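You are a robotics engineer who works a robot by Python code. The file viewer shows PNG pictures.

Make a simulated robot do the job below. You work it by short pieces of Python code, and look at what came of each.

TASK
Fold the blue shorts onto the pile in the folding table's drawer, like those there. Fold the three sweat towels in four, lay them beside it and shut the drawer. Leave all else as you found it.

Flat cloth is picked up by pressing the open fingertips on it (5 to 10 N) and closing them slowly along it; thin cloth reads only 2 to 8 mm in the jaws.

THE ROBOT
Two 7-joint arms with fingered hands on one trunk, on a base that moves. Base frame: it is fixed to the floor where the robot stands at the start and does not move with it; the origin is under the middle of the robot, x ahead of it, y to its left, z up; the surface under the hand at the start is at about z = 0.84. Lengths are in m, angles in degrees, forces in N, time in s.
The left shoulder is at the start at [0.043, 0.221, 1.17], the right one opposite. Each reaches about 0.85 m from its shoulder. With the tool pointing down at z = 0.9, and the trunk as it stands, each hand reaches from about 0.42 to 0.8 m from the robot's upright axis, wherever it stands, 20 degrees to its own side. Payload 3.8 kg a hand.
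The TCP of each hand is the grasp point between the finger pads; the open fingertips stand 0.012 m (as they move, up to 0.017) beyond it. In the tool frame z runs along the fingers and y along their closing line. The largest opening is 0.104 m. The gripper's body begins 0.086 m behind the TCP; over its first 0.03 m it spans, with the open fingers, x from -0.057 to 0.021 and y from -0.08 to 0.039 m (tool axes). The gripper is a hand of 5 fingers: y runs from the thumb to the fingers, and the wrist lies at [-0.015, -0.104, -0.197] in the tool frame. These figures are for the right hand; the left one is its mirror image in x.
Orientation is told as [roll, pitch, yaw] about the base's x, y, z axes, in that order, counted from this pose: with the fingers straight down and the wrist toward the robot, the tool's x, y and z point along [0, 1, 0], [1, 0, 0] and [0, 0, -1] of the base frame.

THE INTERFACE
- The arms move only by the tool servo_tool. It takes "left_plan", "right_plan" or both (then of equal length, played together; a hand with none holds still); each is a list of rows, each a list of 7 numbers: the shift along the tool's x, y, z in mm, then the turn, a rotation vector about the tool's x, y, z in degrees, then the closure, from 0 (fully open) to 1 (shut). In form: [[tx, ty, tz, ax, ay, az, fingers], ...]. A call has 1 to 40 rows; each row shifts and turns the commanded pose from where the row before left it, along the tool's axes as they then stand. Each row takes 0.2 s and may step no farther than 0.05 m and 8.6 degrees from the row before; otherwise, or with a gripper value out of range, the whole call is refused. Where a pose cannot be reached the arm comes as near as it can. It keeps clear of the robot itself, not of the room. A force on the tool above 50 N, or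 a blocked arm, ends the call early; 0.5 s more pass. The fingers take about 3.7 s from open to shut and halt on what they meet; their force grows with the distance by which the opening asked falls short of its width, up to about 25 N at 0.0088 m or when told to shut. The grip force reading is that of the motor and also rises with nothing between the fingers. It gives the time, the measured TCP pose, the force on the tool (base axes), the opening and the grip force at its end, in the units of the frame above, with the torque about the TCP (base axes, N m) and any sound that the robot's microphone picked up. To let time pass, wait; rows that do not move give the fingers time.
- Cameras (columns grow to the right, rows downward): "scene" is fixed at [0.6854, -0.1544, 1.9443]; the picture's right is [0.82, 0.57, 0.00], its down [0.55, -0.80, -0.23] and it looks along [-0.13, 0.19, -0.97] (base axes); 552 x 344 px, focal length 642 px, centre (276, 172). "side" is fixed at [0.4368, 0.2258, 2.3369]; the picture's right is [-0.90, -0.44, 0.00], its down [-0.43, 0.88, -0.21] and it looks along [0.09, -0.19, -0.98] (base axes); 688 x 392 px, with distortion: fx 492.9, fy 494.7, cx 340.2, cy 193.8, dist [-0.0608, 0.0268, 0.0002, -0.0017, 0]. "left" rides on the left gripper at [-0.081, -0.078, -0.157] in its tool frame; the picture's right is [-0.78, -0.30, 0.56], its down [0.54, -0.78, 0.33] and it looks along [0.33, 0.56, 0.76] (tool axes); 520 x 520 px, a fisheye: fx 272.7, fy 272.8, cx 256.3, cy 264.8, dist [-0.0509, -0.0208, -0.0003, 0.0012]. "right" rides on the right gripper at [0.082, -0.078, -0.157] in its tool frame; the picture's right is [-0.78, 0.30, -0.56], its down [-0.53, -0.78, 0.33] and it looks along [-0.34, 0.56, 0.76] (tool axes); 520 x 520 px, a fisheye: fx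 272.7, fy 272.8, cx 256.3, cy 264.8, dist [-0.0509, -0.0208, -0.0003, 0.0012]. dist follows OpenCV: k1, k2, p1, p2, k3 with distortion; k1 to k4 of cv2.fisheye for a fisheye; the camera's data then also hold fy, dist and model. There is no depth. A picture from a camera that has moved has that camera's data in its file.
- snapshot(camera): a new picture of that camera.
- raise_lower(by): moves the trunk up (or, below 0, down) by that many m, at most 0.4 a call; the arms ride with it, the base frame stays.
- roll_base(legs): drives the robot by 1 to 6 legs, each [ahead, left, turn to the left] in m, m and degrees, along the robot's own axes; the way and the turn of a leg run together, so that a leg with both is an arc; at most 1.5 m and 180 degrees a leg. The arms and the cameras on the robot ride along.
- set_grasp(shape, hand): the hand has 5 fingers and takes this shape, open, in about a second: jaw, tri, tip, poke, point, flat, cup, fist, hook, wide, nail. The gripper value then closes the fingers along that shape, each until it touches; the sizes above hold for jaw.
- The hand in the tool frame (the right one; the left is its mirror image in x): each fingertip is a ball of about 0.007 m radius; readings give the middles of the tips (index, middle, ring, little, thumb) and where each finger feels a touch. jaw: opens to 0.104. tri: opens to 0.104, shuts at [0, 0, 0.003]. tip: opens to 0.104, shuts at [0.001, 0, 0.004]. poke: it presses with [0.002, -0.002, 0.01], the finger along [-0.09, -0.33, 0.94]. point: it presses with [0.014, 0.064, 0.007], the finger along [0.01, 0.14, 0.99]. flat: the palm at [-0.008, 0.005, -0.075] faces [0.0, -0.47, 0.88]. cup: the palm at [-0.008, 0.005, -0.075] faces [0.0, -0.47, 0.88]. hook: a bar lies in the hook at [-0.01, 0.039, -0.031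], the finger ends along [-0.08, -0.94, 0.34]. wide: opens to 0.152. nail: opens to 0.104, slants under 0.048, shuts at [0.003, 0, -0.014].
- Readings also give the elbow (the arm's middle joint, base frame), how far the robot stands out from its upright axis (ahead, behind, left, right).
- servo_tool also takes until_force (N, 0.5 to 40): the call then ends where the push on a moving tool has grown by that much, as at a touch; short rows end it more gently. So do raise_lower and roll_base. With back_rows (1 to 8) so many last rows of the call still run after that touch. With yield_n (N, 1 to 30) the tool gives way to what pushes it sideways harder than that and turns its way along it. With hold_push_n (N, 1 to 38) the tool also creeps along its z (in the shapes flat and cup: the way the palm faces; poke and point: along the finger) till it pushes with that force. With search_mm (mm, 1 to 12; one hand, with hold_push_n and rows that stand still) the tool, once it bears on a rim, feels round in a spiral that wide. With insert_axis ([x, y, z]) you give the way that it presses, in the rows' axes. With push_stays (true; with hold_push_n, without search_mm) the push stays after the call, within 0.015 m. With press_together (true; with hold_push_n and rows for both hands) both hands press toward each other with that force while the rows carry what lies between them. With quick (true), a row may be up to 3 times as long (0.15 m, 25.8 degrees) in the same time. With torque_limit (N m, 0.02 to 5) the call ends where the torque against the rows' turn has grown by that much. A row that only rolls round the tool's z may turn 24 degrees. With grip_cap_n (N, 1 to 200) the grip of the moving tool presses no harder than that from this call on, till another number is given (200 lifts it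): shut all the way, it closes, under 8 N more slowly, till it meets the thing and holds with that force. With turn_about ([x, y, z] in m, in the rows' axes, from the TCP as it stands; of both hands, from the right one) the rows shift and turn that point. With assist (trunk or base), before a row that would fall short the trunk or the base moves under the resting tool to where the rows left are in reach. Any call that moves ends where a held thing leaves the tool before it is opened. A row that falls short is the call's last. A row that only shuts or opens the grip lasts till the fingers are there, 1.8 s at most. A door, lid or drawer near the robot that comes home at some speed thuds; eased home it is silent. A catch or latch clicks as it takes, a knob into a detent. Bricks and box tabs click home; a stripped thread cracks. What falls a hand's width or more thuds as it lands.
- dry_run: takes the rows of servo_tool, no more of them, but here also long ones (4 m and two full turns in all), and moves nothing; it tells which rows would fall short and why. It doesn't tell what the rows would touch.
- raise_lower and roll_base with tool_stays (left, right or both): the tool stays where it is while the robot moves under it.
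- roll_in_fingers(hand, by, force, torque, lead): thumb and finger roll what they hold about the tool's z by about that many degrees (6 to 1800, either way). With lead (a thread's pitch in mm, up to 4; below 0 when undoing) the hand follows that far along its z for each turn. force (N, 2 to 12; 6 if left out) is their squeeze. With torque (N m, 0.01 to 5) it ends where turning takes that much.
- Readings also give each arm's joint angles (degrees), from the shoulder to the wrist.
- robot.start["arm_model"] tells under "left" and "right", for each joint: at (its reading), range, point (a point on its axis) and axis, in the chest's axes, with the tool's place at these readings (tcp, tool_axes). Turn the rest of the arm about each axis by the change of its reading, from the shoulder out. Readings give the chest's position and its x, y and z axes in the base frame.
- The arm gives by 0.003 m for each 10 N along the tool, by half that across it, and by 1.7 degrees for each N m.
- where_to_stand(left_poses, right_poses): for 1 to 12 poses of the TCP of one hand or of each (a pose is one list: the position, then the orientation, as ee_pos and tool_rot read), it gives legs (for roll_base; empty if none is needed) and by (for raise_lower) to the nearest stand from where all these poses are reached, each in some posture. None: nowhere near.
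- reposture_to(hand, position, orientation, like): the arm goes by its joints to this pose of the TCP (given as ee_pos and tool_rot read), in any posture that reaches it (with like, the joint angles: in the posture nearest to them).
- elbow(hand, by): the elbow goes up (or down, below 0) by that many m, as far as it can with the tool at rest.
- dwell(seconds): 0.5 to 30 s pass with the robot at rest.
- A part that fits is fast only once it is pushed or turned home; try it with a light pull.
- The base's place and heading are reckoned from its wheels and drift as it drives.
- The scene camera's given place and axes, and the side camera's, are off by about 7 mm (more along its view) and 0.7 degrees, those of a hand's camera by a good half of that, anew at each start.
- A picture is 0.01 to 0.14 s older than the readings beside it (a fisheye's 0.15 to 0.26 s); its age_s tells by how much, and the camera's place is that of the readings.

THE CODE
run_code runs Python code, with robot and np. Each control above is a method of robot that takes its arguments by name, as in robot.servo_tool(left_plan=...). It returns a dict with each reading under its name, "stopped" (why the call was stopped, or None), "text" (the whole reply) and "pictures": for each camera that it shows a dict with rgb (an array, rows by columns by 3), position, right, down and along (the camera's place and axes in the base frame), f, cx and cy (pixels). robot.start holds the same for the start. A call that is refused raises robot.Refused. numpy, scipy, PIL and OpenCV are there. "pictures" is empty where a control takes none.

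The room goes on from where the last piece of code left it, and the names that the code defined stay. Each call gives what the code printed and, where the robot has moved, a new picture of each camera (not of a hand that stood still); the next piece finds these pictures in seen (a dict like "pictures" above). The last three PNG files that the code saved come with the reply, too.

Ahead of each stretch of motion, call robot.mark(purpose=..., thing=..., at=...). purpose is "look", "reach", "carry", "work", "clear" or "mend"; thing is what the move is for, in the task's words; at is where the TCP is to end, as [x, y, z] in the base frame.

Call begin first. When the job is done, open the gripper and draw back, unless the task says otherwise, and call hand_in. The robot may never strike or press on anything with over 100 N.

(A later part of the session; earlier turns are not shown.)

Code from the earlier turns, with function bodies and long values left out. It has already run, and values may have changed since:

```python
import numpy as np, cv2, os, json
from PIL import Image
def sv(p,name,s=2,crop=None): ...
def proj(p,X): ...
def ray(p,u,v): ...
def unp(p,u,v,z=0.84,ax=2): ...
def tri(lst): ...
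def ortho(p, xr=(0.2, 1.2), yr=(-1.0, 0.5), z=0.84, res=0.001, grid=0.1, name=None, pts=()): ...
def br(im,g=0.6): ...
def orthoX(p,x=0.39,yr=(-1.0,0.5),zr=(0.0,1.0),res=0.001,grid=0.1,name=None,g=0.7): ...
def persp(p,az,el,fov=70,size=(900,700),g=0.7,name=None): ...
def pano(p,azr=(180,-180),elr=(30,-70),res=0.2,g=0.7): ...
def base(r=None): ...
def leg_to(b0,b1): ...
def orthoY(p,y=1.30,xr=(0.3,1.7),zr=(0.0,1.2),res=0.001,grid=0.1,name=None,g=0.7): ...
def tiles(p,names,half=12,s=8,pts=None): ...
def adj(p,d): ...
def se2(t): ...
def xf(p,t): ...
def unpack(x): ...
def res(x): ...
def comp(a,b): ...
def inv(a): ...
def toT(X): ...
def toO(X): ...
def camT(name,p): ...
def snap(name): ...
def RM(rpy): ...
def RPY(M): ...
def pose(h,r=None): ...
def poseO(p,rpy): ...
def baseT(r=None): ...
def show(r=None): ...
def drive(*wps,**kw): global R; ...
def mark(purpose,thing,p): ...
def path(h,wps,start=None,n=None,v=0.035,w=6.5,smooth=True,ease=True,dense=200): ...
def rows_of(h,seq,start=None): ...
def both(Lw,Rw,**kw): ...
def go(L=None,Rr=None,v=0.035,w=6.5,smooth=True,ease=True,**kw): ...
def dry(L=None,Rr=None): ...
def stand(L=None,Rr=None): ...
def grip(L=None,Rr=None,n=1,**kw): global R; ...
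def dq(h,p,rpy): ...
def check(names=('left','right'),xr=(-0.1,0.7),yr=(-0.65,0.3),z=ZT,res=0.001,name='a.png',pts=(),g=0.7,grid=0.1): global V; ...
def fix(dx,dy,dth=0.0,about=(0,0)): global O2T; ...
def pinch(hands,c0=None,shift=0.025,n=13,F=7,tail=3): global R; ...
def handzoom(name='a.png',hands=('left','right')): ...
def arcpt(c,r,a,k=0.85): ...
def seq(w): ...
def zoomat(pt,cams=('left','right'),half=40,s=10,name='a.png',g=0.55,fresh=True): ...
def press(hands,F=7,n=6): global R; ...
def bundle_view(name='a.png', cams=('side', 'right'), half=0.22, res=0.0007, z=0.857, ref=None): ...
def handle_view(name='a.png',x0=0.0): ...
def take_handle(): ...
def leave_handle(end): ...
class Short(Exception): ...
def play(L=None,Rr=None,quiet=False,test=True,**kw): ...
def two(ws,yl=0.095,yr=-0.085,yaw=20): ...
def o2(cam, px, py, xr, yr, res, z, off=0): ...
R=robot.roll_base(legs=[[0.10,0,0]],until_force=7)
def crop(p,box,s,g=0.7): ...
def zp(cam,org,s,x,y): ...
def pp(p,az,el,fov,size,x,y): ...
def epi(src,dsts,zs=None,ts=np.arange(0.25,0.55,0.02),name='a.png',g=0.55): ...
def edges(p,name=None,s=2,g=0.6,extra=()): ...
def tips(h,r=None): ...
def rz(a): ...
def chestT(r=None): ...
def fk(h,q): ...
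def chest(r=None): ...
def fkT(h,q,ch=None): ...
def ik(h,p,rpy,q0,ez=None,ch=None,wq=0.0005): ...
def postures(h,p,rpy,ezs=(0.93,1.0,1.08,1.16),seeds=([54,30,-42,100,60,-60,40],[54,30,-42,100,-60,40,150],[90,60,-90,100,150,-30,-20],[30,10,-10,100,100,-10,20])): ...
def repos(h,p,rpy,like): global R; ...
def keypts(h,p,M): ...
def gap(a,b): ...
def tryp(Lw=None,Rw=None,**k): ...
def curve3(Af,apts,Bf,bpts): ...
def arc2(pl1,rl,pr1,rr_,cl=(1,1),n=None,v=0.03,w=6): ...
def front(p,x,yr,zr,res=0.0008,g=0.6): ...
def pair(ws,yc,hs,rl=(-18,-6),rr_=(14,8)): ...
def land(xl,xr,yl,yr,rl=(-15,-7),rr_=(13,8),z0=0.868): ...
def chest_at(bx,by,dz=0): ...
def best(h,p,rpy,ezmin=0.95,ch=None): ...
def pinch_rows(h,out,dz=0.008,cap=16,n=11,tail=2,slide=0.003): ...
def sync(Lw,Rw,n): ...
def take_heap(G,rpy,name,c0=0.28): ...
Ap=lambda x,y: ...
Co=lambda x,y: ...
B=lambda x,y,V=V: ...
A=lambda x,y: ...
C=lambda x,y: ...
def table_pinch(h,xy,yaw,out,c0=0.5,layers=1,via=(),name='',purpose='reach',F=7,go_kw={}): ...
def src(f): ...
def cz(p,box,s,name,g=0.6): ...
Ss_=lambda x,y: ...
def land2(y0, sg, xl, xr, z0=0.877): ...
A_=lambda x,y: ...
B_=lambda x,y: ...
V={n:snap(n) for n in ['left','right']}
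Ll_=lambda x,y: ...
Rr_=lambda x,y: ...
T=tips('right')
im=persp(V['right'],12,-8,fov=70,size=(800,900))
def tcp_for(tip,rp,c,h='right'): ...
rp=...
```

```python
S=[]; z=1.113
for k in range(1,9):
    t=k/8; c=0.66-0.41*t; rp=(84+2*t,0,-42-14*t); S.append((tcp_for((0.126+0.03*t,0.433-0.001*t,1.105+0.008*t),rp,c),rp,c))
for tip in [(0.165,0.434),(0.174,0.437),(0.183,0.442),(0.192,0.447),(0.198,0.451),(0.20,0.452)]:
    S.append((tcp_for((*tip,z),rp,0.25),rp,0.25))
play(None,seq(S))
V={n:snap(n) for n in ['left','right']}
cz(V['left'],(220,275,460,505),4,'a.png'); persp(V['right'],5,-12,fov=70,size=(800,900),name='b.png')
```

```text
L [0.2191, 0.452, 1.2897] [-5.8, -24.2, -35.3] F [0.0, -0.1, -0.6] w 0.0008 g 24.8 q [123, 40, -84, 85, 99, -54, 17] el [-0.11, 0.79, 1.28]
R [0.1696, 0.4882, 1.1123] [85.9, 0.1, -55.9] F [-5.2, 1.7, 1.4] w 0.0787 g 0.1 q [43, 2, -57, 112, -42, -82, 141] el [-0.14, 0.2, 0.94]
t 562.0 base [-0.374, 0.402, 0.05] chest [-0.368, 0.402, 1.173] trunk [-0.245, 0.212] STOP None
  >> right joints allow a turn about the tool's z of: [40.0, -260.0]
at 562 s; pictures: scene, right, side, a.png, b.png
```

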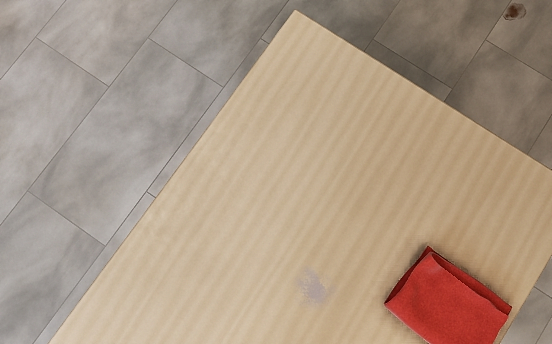

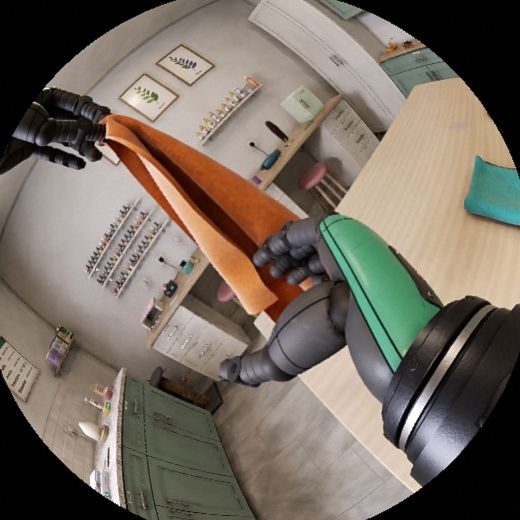

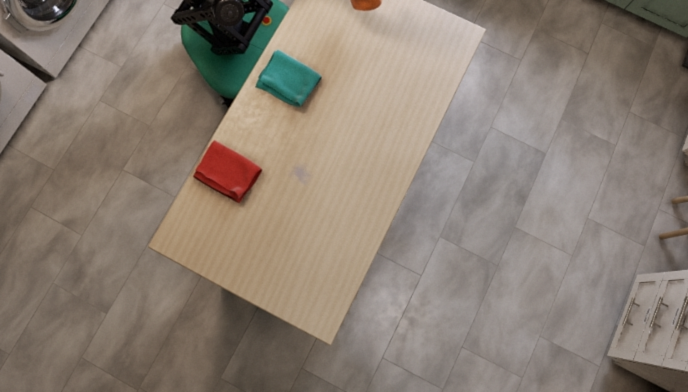

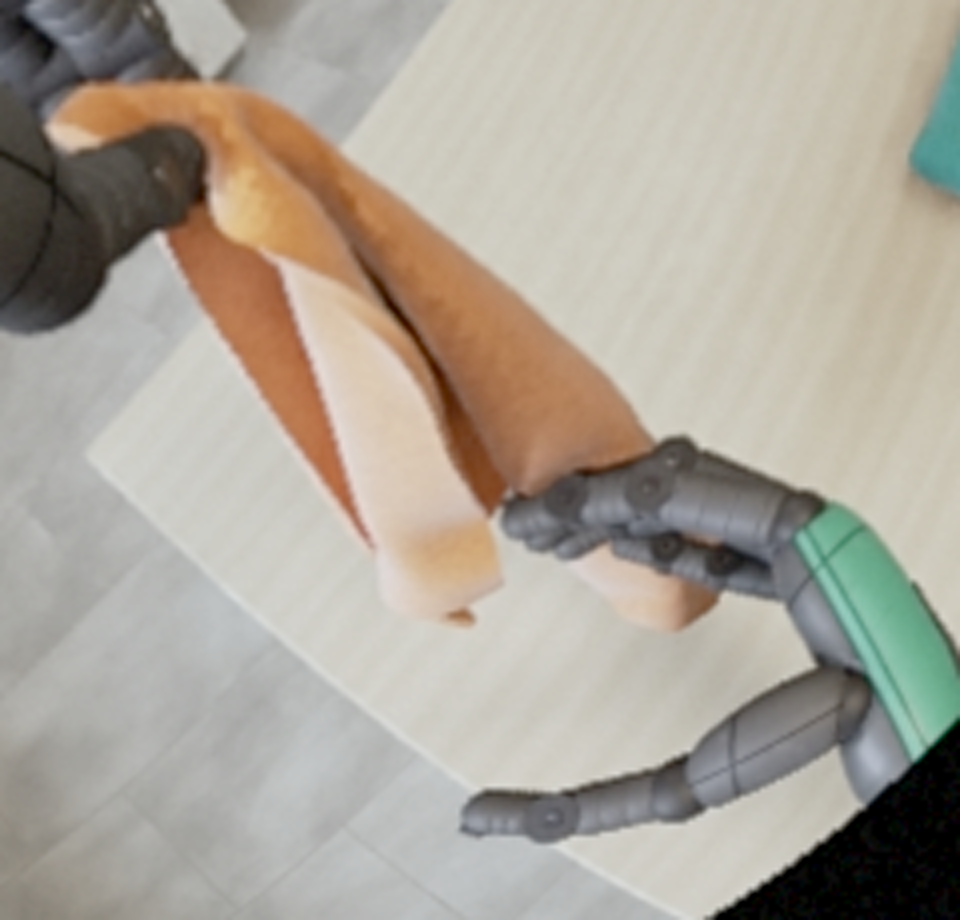

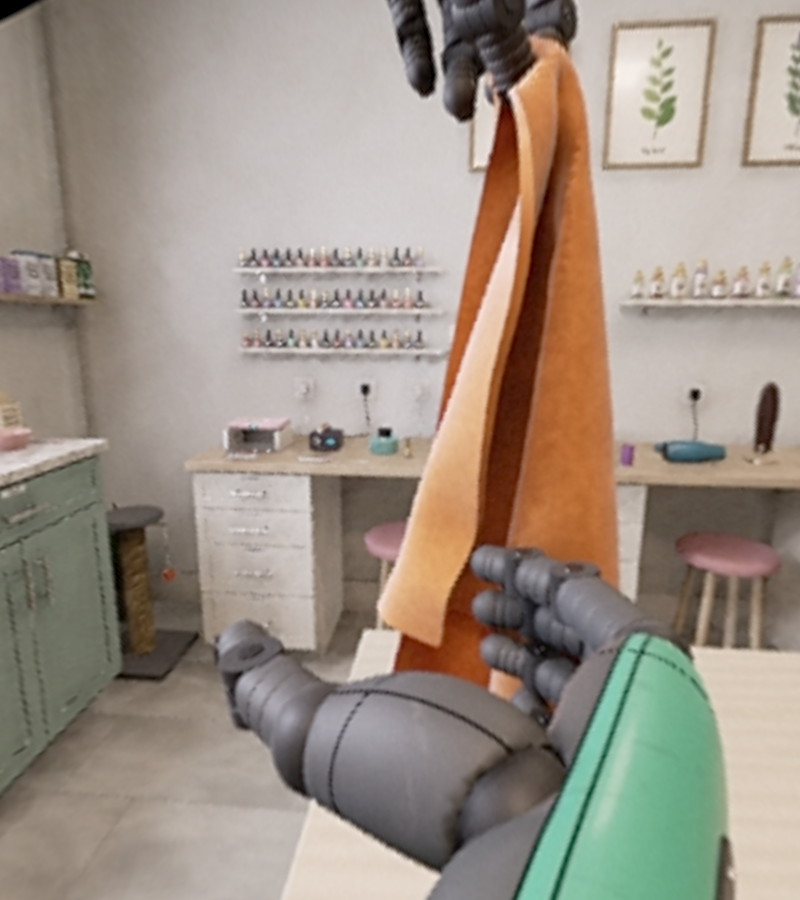

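```python
V={n:snap(n) for n in ['left','right']}
cz(V['left'],(290,365,400,455),10,'a.png'); persp(V['right'],8,-18,fov=35,size=(900,900),name='b.png'); print(tips('right').round(3))
```

```text
[[0.199 0.453 1.118]
 [0.197 0.453 1.101]
 [0.194 0.45  1.083]
 [0.182 0.44  1.071]
 [0.146 0.529 1.112]]
at 565 s; pictures: a.png, b.png
```

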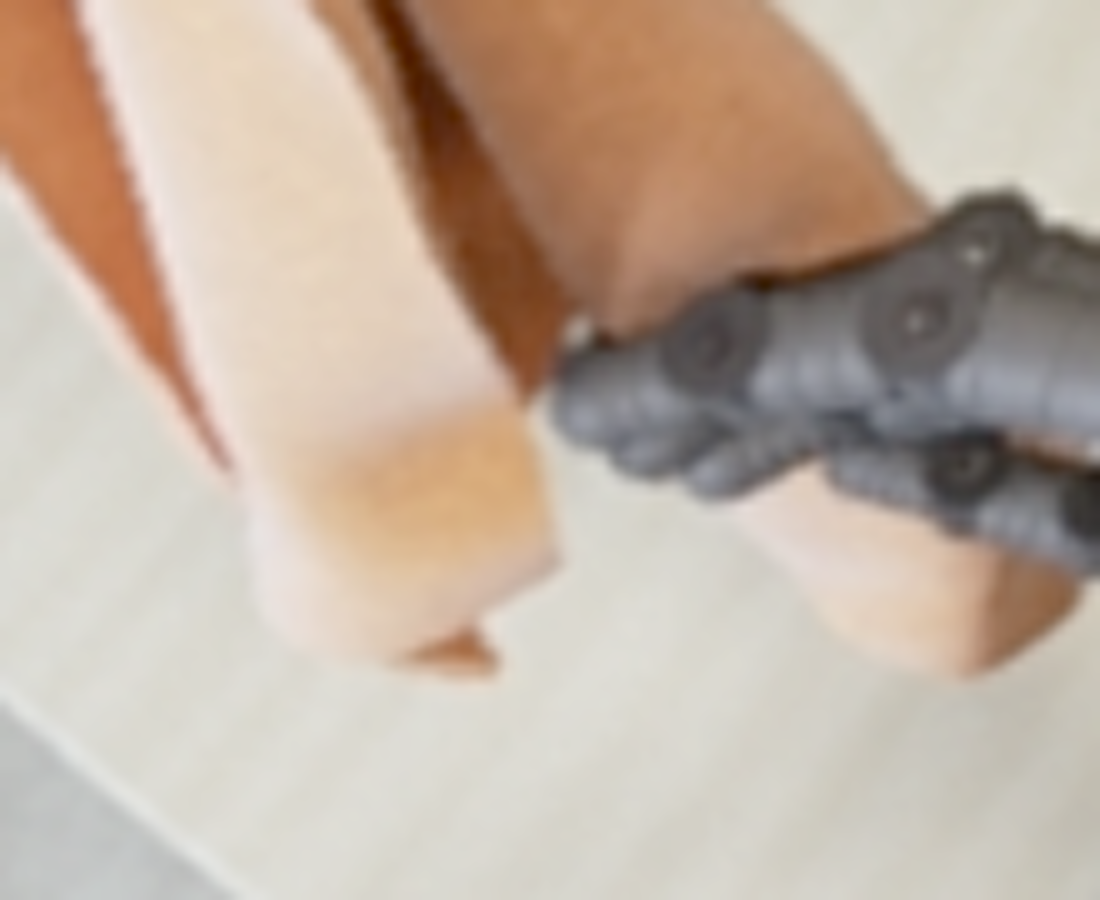

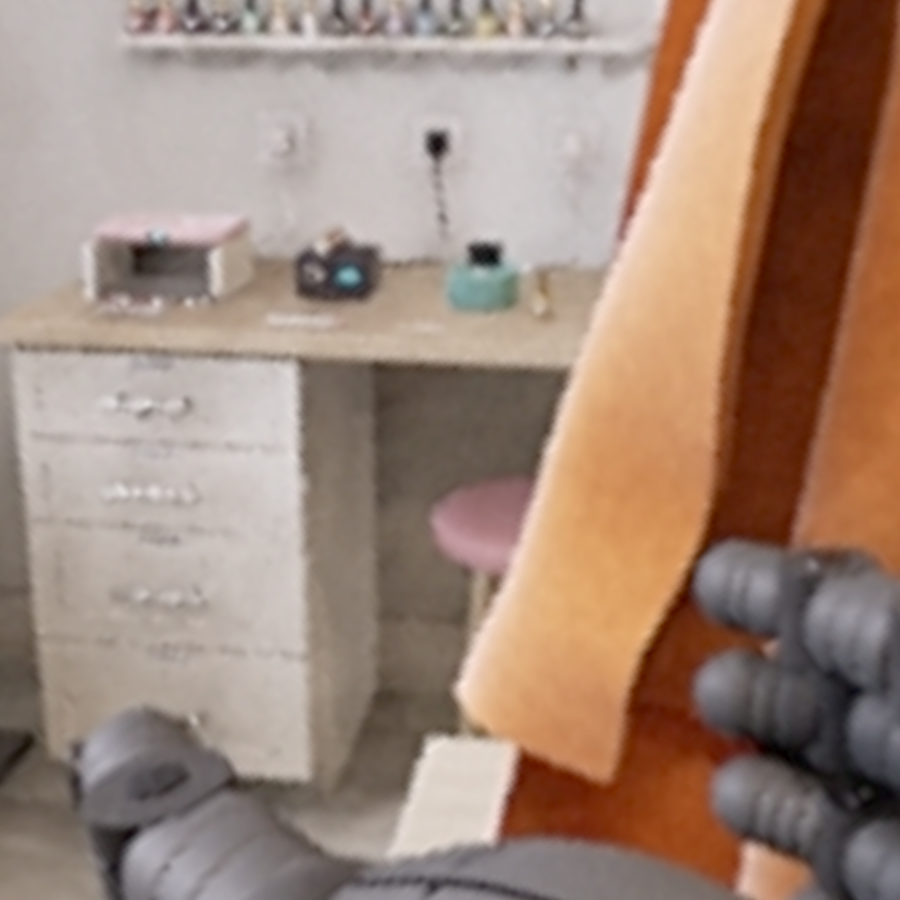

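```python
Ll_=lambda x,y: zp(V['left'],(290,365),10,x,y); Rr_=lambda x,y: pp(V['right'],8,-18,35,(900,900),x,y)
print('W',tri([Ll_(558,568),Rr_(610,780)])); print('idx',tri([Ll_(598,397),Rr_(738,583)]))
print('hem'); curve3(Rr_,[(745,280),(728,430),(705,540),(668,605),(635,670),(622,720)],Ll_,[(370,0),(415,130),(435,250),(480,340),(520,400),(545,460),(558,568)])
print('bottom'); curve3(Rr_,[(560,762),(515,742),(470,715),(460,690)],Ll_,[(558,568),(480,610),(400,660),(330,660),(275,625),(250,560),(235,470)])
```

```text
W (array([0.20233339, 0.47176786, 1.08462795]), [0.5057543884959959, 0.7373870541806418])
idx (array([0.19648039, 0.4539774 , 1.12232264]), [0.3131149863614259, 0.4475099059538767])
hem
(745, 280) [447. 274.] [0.199 0.455 1.167] [0. 0.]
(728, 430) [469. 318.] [0.207 0.456 1.143] [0. 0.]
(705, 540) [508. 383.] [0.206 0.458 1.125] [0. 0.]
(668, 605) [545. 462.] [0.199 0.463 1.117] [0. 0.]
(635, 670) [552. 517.] [0.199 0.468 1.106] [0. 0.]
(622, 720) [554. 538.] [0.201 0.47  1.096] [0.1 0. ]
bottom
(560, 762) [503. 598.] [0.206 0.479 1.085] [0. 0.]
(515, 742) [445. 632.] [0.208 0.487 1.087] [0. 0.]
(470, 715) [371. 660.] [0.213 0.495 1.088] [0. 0.]
(460, 690) [290. 634.] [0.227 0.499 1.086] [0. 0.]
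at 565 s; pictures: none, as the robot has not moved
```

```python
rp=(86,0,-56)
S=[(tcp_for(t,rp,0.25),rp,0.25) for t in [(0.205,0.453,1.111),(0.213,0.454,1.109),(0.221,0.457,1.109),(0.229,0.461,1.109),(0.236,0.466,1.11),(0.242,0.471,1.111),(0.245,0.474,1.112)]]
play(None,seq(S)); import time; time.sleep(0.5)
V={n:snap(n) for n in ['left','right']}
cz(V['left'],(250,330,380,450),8,'a.png'); persp(V['right'],5,-18,fov=45,size=(900,900),name='b.png'); print(tips('right').round(3))
```

```text
L [0.2193, 0.4519, 1.2897] [-5.8, -24.2, -35.3] F [-0.1, -0.1, -0.5] w 0.0008 g 25.5 q [123, 40, -84, 85, 99, -54, 17] el [-0.11, 0.79, 1.28]
R [0.2161, 0.5109, 1.1126] [85.9, -0.3, -55.9] F [-4.9, 1.6, 1.4] w 0.0787 g 0.1 q [51, 0, -58, 99, -38, -79, 147] el [-0.11, 0.21, 0.97]
t 567.5 base [-0.374, 0.402, 0.05] chest [-0.368, 0.402, 1.173] trunk [-0.245, 0.212] STOP None
  >> right joints allow a turn about the tool's z of: [50.0, -250.0]
[[0.245 0.475 1.118]
 [0.244 0.475 1.102]
 [0.241 0.472 1.084]
 [0.228 0.462 1.072]
 [0.192 0.551 1.112]]
at 568 s; pictures: scene, right, side, a.png, b.png
```

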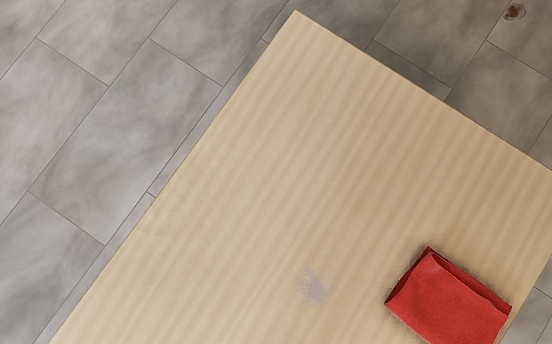

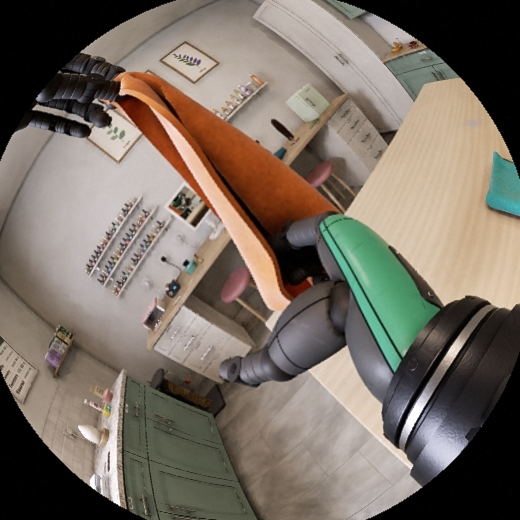

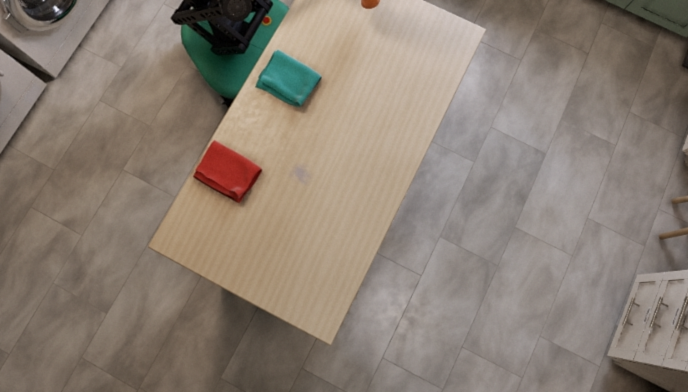

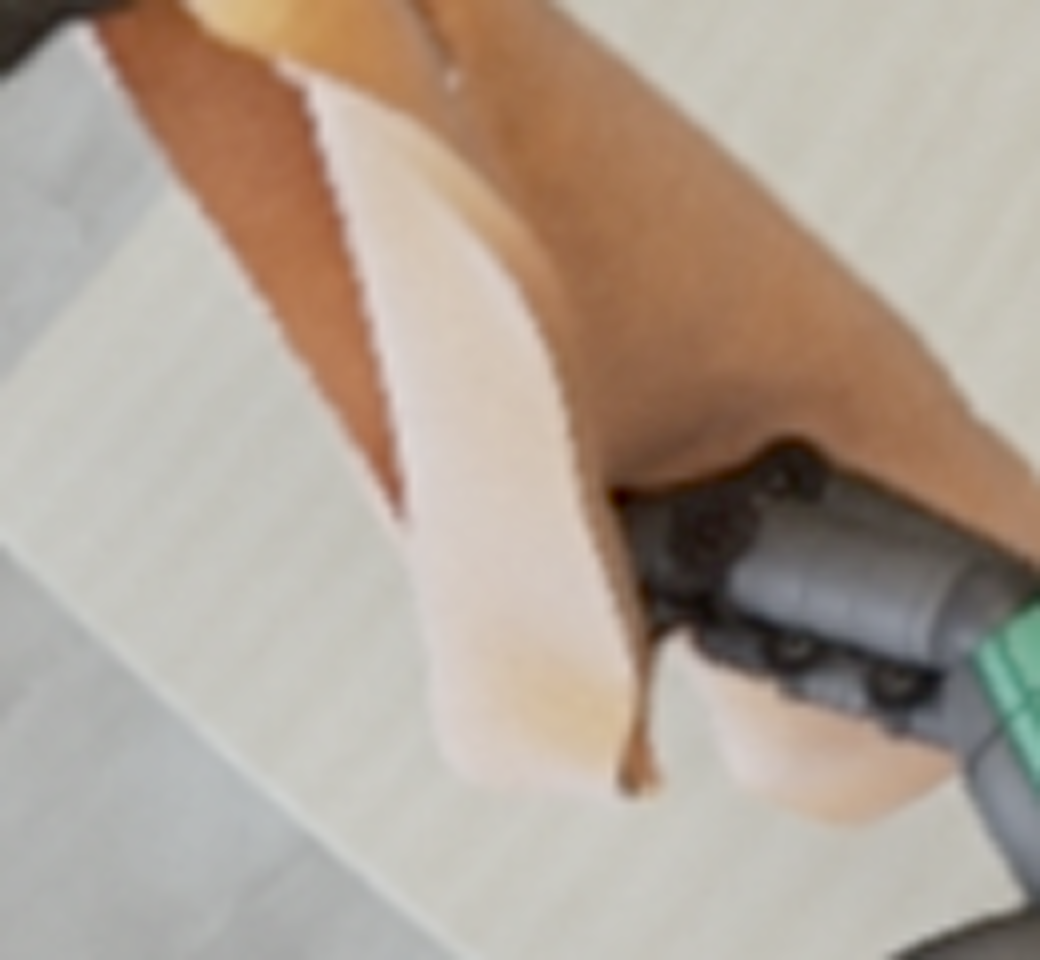

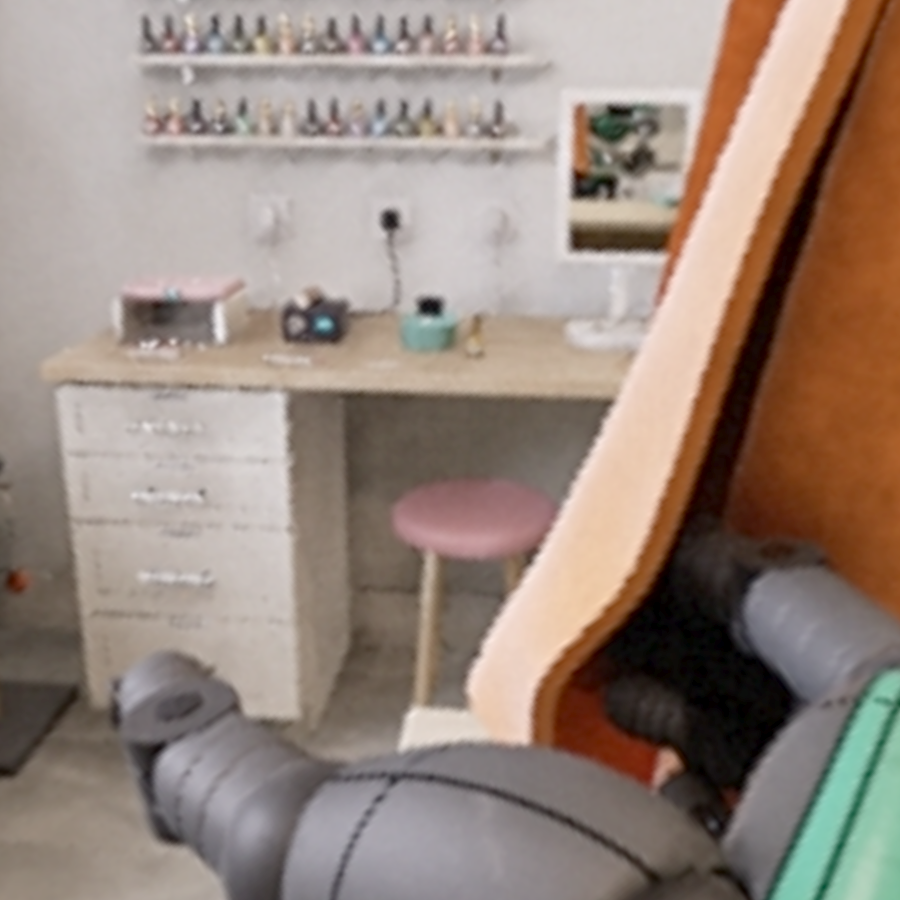

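```python
Ll_=lambda x,y: zp(V['left'],(250,330),8,x,y); Rr_=lambda x,y: pp(V['right'],5,-18,45,(900,900),x,y)
print('hem'); curve3(Rr_,[(740,300),(700,420),(655,540),(610,610),(560,670),(543,735)],Ll_,[(470,130),(540,260),(580,420),(600,520),(635,620),(643,700),(635,790)])
print('fold'); curve3(Rr_,[(620,400),(560,520),(500,620),(472,680)],Ll_,[(310,90),(360,290),(405,520),(430,650),(440,740),(480,785)])
print('long hem'); curve3(Rr_,[(722,30),(705,120),(685,200),(662,290)],Ll_,[(-40,-150),(80,30),(170,170),(280,330),(400,520)])
for t in tips('right'): print((proj(V['left'],t)-[250,330]+0.5)*8)
```

```text
hem
(740, 300) [606. 539.] [0.198 0.465 1.178] [0. 0.]
(700, 420) [627. 598.] [0.2   0.469 1.161] [0.1 0. ]
(655, 540) [639. 655.] [0.203 0.474 1.14 ] [0. 0.]
(610, 610) [642. 714.] [0.202 0.48  1.128] [0. 0.]
(560, 670) [637. 773.] [0.202 0.488 1.118] [0.1 0.1]
(543, 735) [635. 787.] [0.207 0.49  1.102] [0.1 0.1]
fold
(620, 400) [407. 530.] [0.239 0.477 1.153] [0. 0.]
(560, 520) [426. 627.] [0.241 0.488 1.128] [0.1 0.1]
(500, 620) [437. 717.] [0.242 0.499 1.106] [0.1 0.1]
(472, 680) [470. 774.] [0.235 0.504 1.096] [0. 0.]
long hem
(722, 30) [218. 240.] [0.245 0.463 1.216] [0. 0.]
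(705, 120) [245. 279.] [0.25  0.464 1.201] [0. 0.]
(685, 200) [286. 339.] [0.25  0.467 1.187] [0. 0.]
(662, 290) [325. 401.] [0.252 0.47  1.171] [0. 0.]
[485.59148682 570.31275044]
[535.67357594 603.2860535 ]
[599.93100267 625.29535894]
[715.4641798  631.01465237]
[ 403.44378396 1124.14846356]
at 568 s; pictures: none, as the robot has not moved
```

```python
p,M=pose('right'); G=np.array([0.219,0.495,1.112]); n=14
S=[(p+(G-p)*k/n,rp,0.25+0.75*k/n) for k in range(1,n+1)]+[(G,rp,1)]*2
play(None,seq(S),test=False); print(R['right_fingertips'])
V={n:snap(n) for n in ['left','right']}
cz(V['left'],(250,330,380,450),7,'a.png'); persp(V['right'],5,-18,fov=55,size=(900,900),name='b.png')
```

```text
L [0.2192, 0.452, 1.2895] [-5.8, -24.2, -35.3] F [-0.0, 0.3, -1.0] w 0.0008 g 25.2 q [123, 40, -84, 85, 99, -54, 17] el [-0.11, 0.79, 1.28]
R [0.2182, 0.4935, 1.112] [85.9, 0.2, -55.9] F [-4.9, 1.4, 2.1] w 0.0 g 25.2 q [50, 2, -56, 102, -37, -78, 146] el [-0.12, 0.2, 0.97]
t 572.9 base [-0.374, 0.402, 0.05] chest [-0.368, 0.402, 1.173] trunk [-0.245, 0.212] STOP None
  >> left_mean force: [0.04, -0.16, -0.82] | right_mean force: [4.85, -1.6, 1.88] | right joints allow a turn about the tool's z of: [60.0, -250.0]
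[[0.0064, 0.0026, 0.0042], [-0.0112, 0.0027, 0.0047], [-0.0282, 0.0, 0.0012], [-0.0422, 0.0024, -0.0124], [0.0, -0.0081, 0.0046]]
at 573 s; pictures: scene, right, side, a.png, b.png
```

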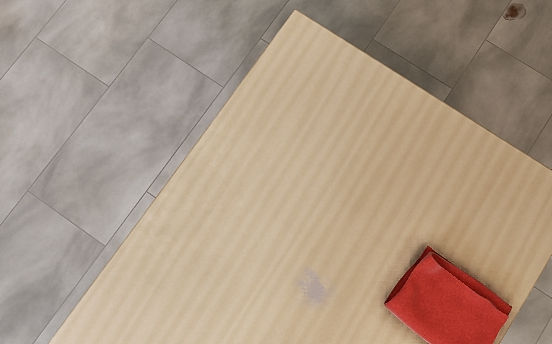

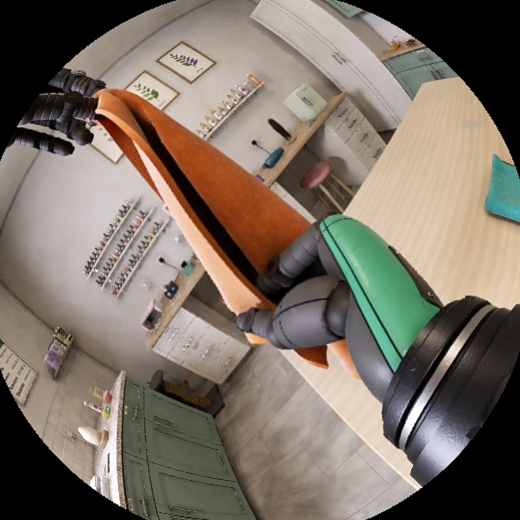

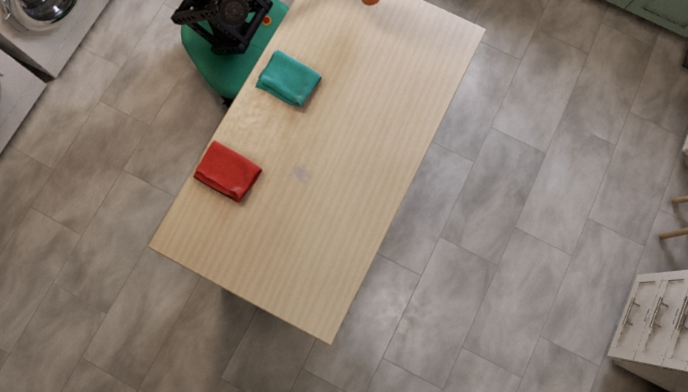

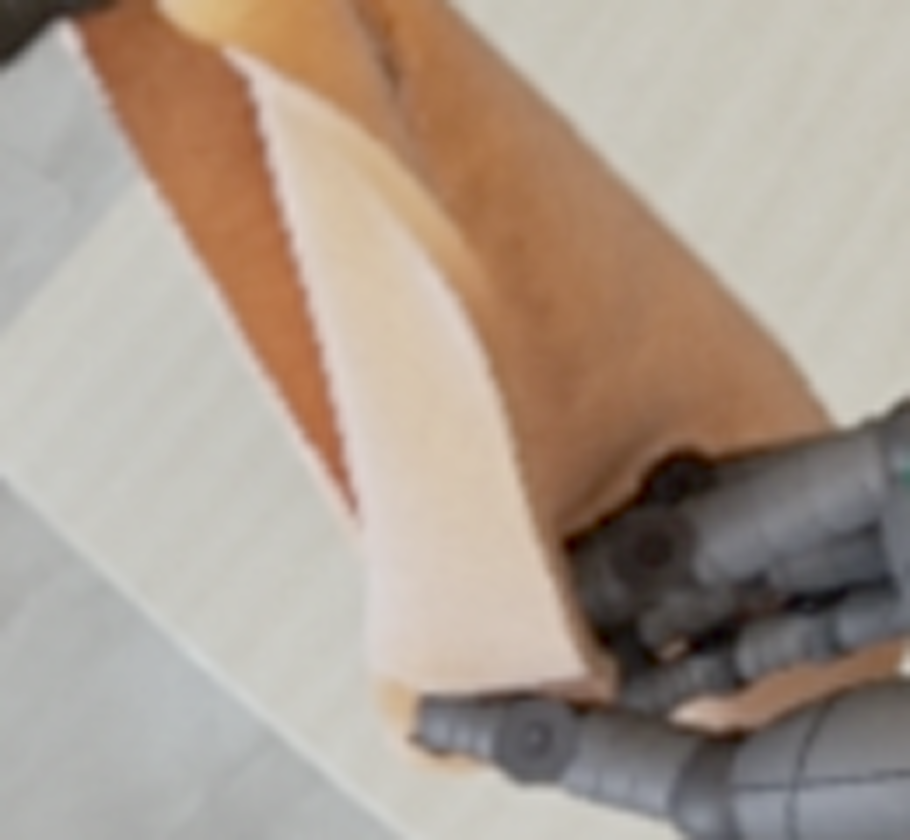

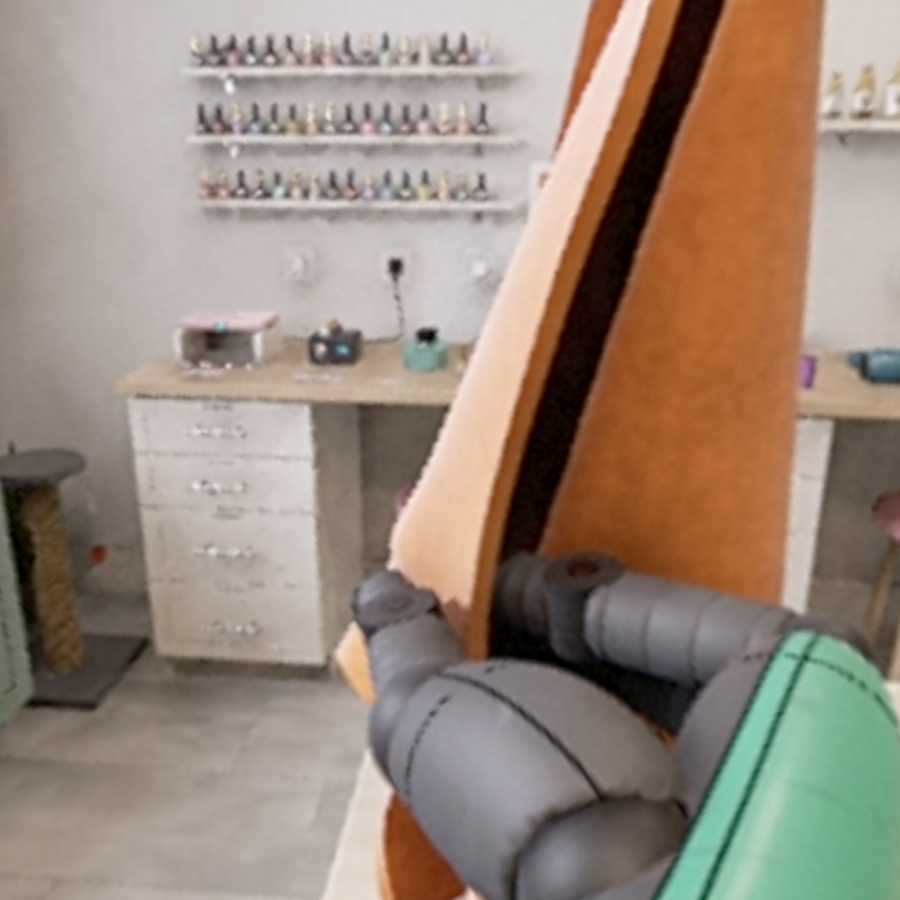

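```python
V={n:snap(n) for n in ['left','right']}
zoomat(pose('right')[0],cams=(V['left'],V['right']),half=35,s=12,name='a.png',g=0.5)
print(R['text'][-900:])
for t in tips('right'): print(t.round(4),proj(V['left'],t).round(1),proj(V['right'],t).round(1))
```

```text
40.1, -83.8, 84.8, 99.3, -53.7, 16.8]
left_elbow: [1.0821, -1.0249, 1.2799]
right_ee_pos: [0.7637, -0.714, 1.112]
right_tool_rot: [85.9, 0.2, 121.5]
right_ft_force: [4.8, -1.6, 2.1]
right_mean force: [4.85, -1.6, 1.88]
right_wrist_torque: [0.03, -0.28, -0.33]
right_width: 0.0
right_gripper_force: 25.2
right_shape: jaw
right_fingertips: [[0.0064, 0.0026, 0.0042], [-0.0112, 0.0027, 0.0047], [-0.0282, 0.0, 0.0012], [-0.0422, 0.0024, -0.0124], [0.0, -0.0081, 0.0046]]
right_joint angles: [49.7, 2.0, -56.1, 102.0, -36.9, -78.2, 145.9]
right_elbow: [1.1131, -0.4322, 0.9662]
right joints allow a turn about the tool's z of: [60.0, -250.0]
trunk travel left (down, up): [-0.245, 0.212]
robot x, y, heading: [1.359, -0.65, 177.4]
stands out: [0.64, 0.38, 0.46, 0.32]
chest position: [1.3538, -0.6502, 1.1731]
chest axes: [[-0.992, 0.0443, -0.1182], [-0.0446, -0.999, -0.0001], [-0.1181, 0.0052, 0.993]]
[0.2235 0.4939 1.1181] [312.7 421. ] [245.8 306.1]
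[0.2229 0.4935 1.1005] [318.9 424.1] [264.2 317.4]
[0.2174 0.4931 1.0838] [326.8 428.5] [282.9 329.7]
[0.2067 0.483  1.0708] [340.9 428.2] [308.7 331.8]
[0.2174 0.5027 1.1117] [313.4 430.1] [247.9 323.2]
at 573 s; pictures: a.png
```

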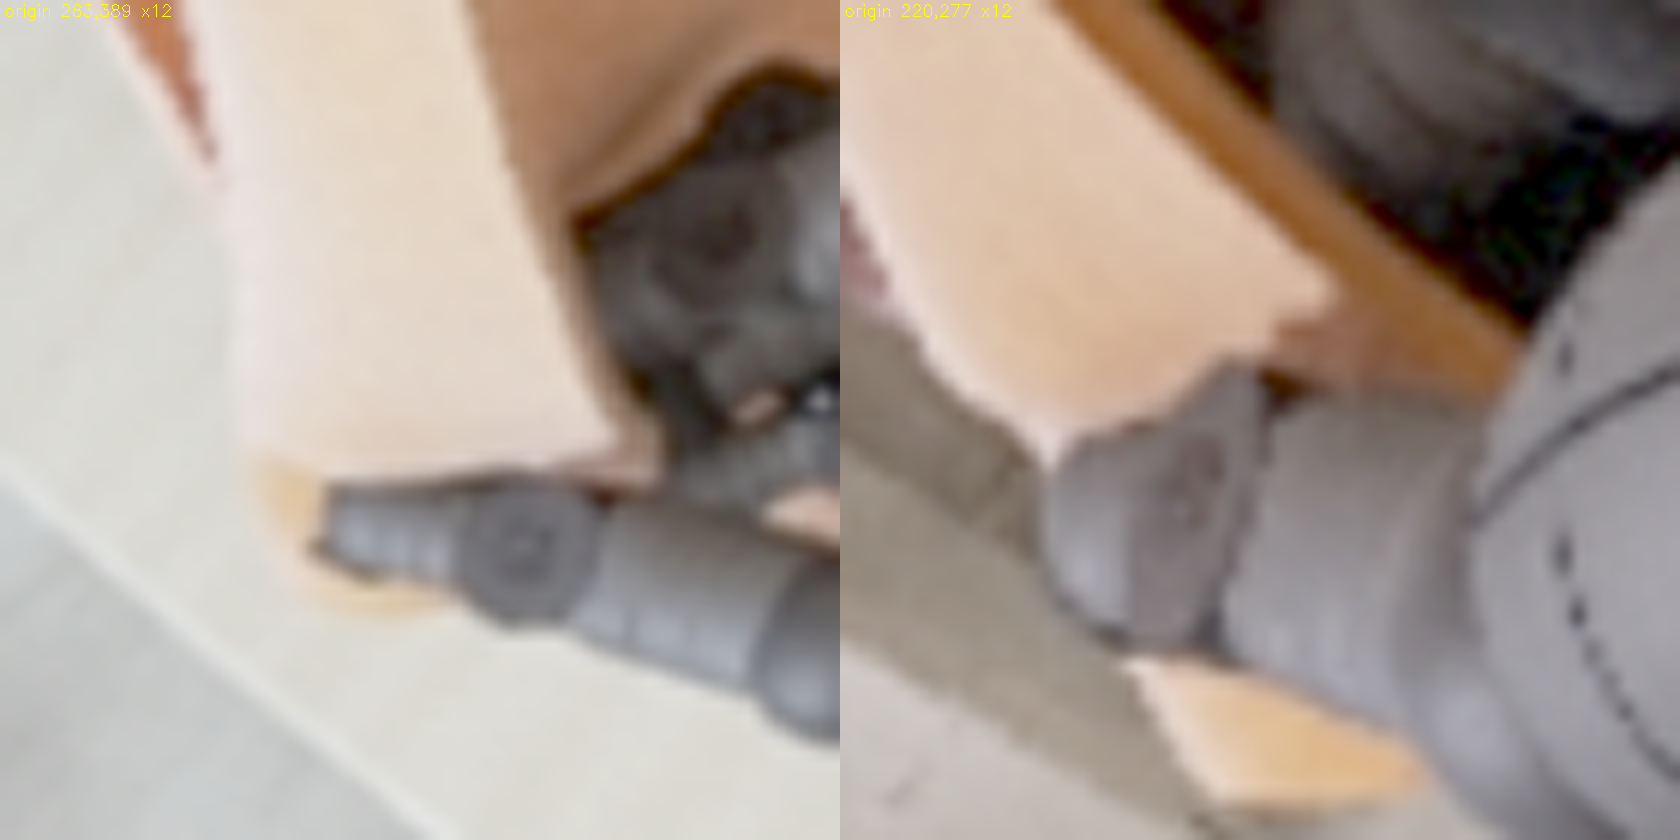

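```python
Lw=[((0.221,0.455,1.29),(-7,-24,-33),1),((0.227,0.467,1.286),(-10,-23,-27),1),((0.236,0.486,1.277),(-15,-22,-18),1),((0.246,0.5,1.262),(-20,-21,-9),1),((0.25,0.505,1.252),(-22,-20,-5),1)]
Rw=[((0.19,0.478,1.117),(83,-1,-51),1),((0.165,0.422,1.13),(72,-5,-35),1),((0.178,0.367,1.165),(52,-12,-15),1),((0.215,0.333,1.218),(28,-18,-1),1),((0.25,0.325,1.252),(14,-20,6),1)]
a,b=sync(Lw,Rw,26); print(gap(a,b))
print(robot.dry_run(left_plan=rows_of('left',a),right_plan=rows_of('right',b))['text'][:400])
mark('work','orange sweat towel',Rw[-1][0]); play(a,b)
V={n:snap(n) for n in ['left','right']}
im=np.hstack([persp(V['left'],-20,-55,fov=100,size=(900,900)),persp(V['right'],20,-55,fov=100,size=(900,900))]); Image.fromarray(im).save('a.png')
print(R['left_fingertips'],R['right_fingertips'])
```

```text
([0.18, 0.18, 0.18, 0.18, 0.18, 0.18, 0.18, 0.17, 0.17, 0.17, 0.17, 0.17, 0.17, 0.17, 0.17, 0.17, 0.17, 0.17, 0.17, 0.17, 0.16, 0.16, 0.16, 0.15, 0.15, 0.15], [0.18, 0.18, 0.18, 0.18, 0.18, 0.18, 0.18, 0.17, 0.17, 0.17, 0.17, 0.17, 0.17, 0.17, 0.17, 0.17, 0.17, 0.17, 0.18, 0.18, 0.18, 0.18, 0.18, 0.18, 0.18, 0.18])
every row is in reach
left fingertips at the last pose, as now bent (base frame): [[0.722, -0.716, 1.252], [0.721, -0.731, 1.247], [0.722, -0.747, 1.242], [0.72, -0.766, 1.248], [0.735, -0.723, 1.249]]
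right fingertips at the last pose, as now bent (base frame): [[0.737, -0.553, 1.252], [0.735, -0.535, 1.247], [0.737, -0.518, 1.245], [0.737, -0.501, 1.254], [0.747, -0.544, 1.246]]
L [0.2498, 0.5038, 1.2518] [-22.2, -19.8, -5.1] F [0.0, 0.0, -0.1] w 0.0004 g 24.8 q [124, 46, -90, 90, 85, -52, 51] el [-0.13, 0.81, 1.27]
R [0.2492, 0.3256, 1.2521] [13.9, -20.1, 5.7] F [-0.7, 0.3, -0.1] w 0.0 g 25.1 q [94, 30, -47, 90, 54, -82, 44] el [-0.06, 0.06, 1.17]
t 579.1 base [-0.374, 0.402, 0.05] chest [-0.368, 0.403, 1.172] trunk [-0.245, 0.212] STOP None
  >> left joints allow a turn about the tool's z of: [100.0, -110.0] | right joints allow a turn about the tool's z of: [100.0, -100.0]
[[-0.0082, 0.0098, 0.0047], [0.0114, 0.0068, 0.004], [0.0267, 0.0008, 0.0012], [0.0423, 0.0022, -0.0125], [-0.0012, -0.004, 0.0019]] [[0.0074, 0.0042, 0.005], [-0.0112, 0.0027, 0.0047], [-0.0282, 0.0, 0.0012], [-0.0422, 0.0024, -0.0124], [-0.0002, -0.0074, 0.0039]]
at 579 s; pictures: scene, right, left, side, a.png
```

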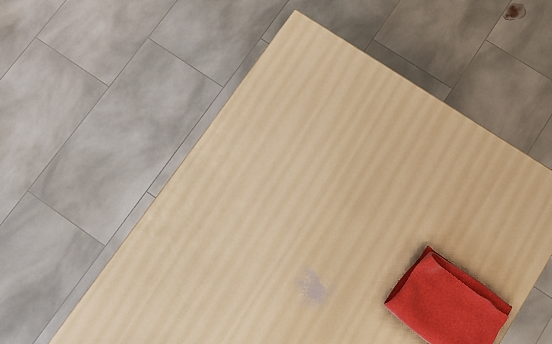

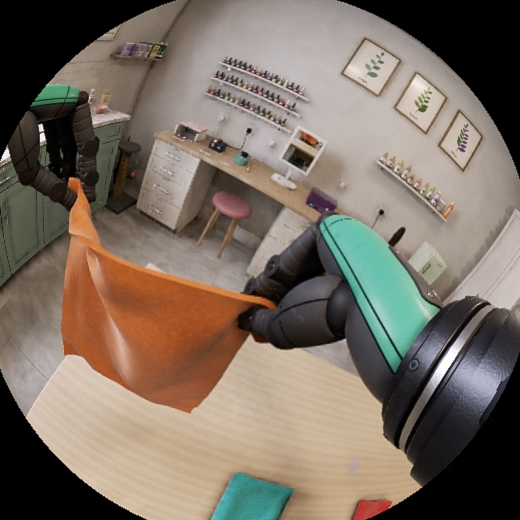

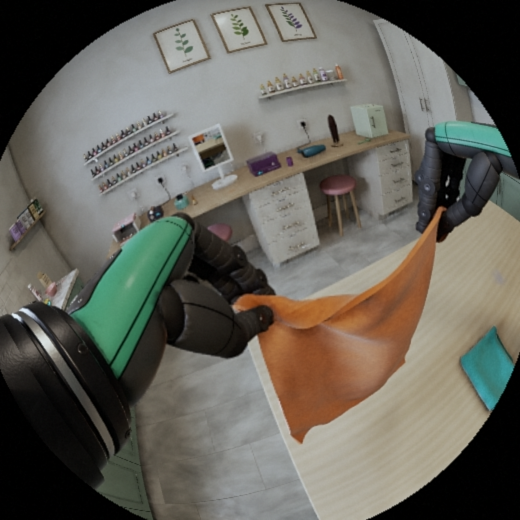

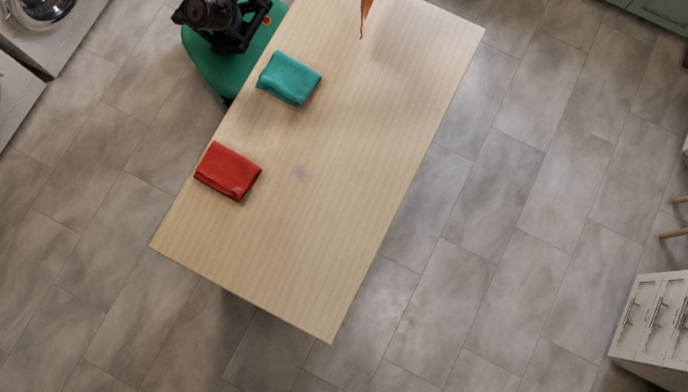

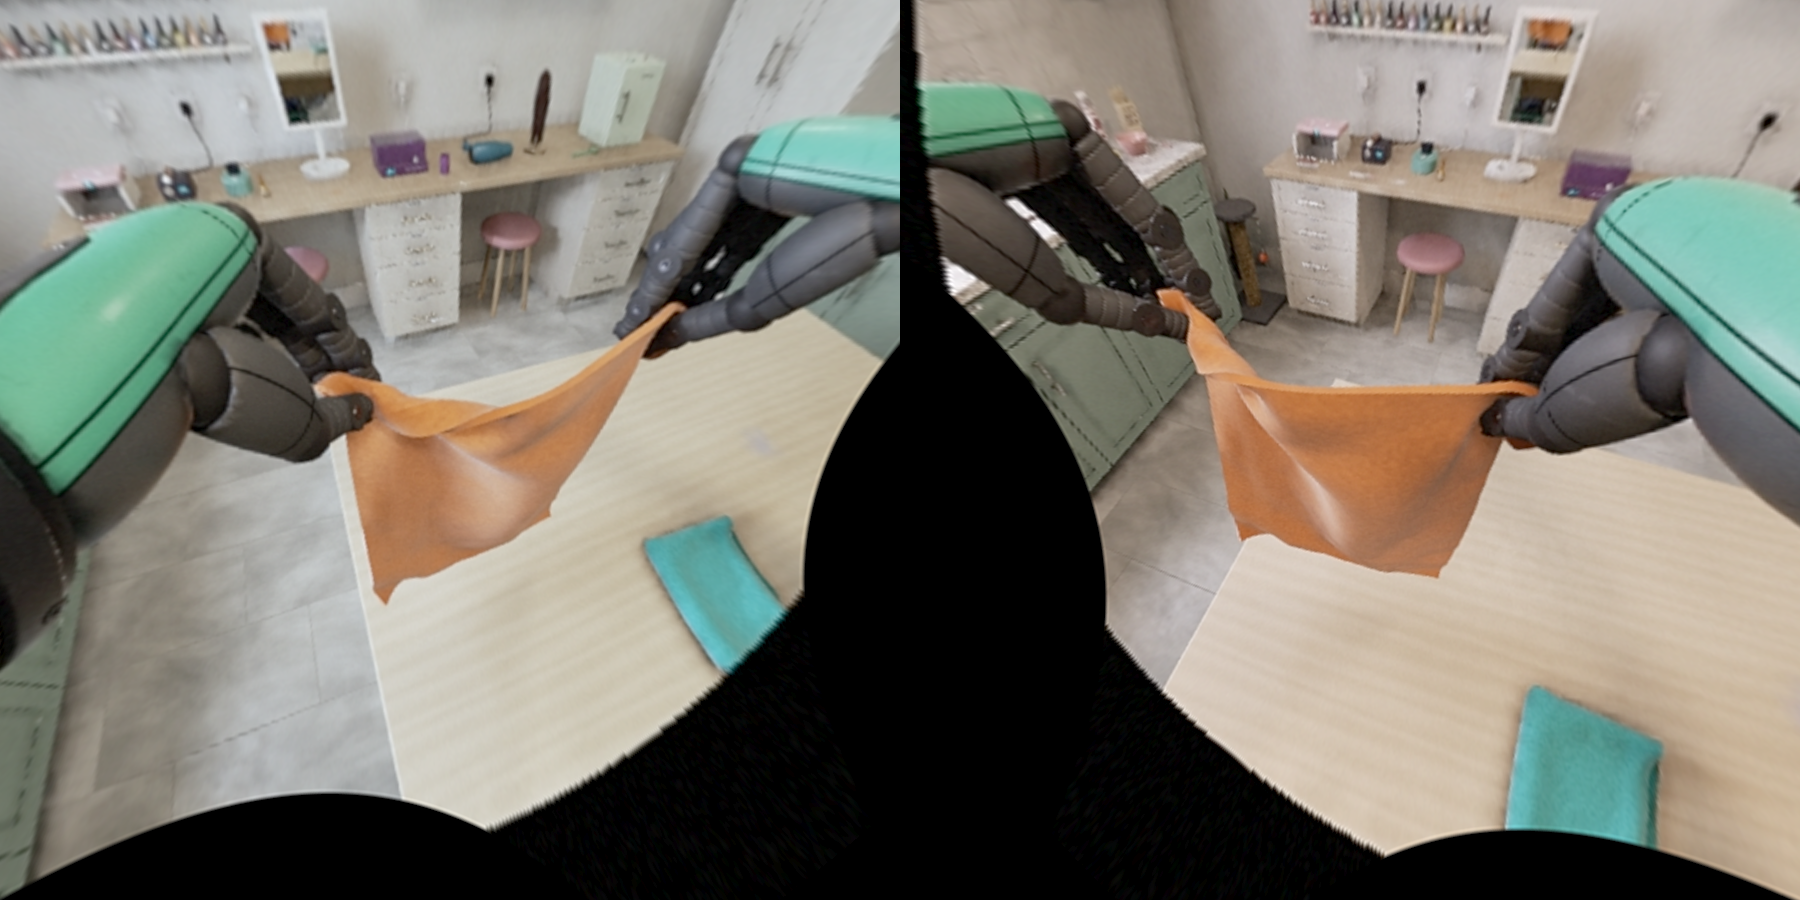

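```python
V={n:snap(n) for n in ['left','right']}
im=np.hstack([persp(V['left'],-20,-55,fov=60,size=(900,900)),persp(V['right'],35,-50,fov=70,size=(900,900))]); Image.fromarray(im).save('a.png')
```

```text
at 580 s; pictures: a.png
```

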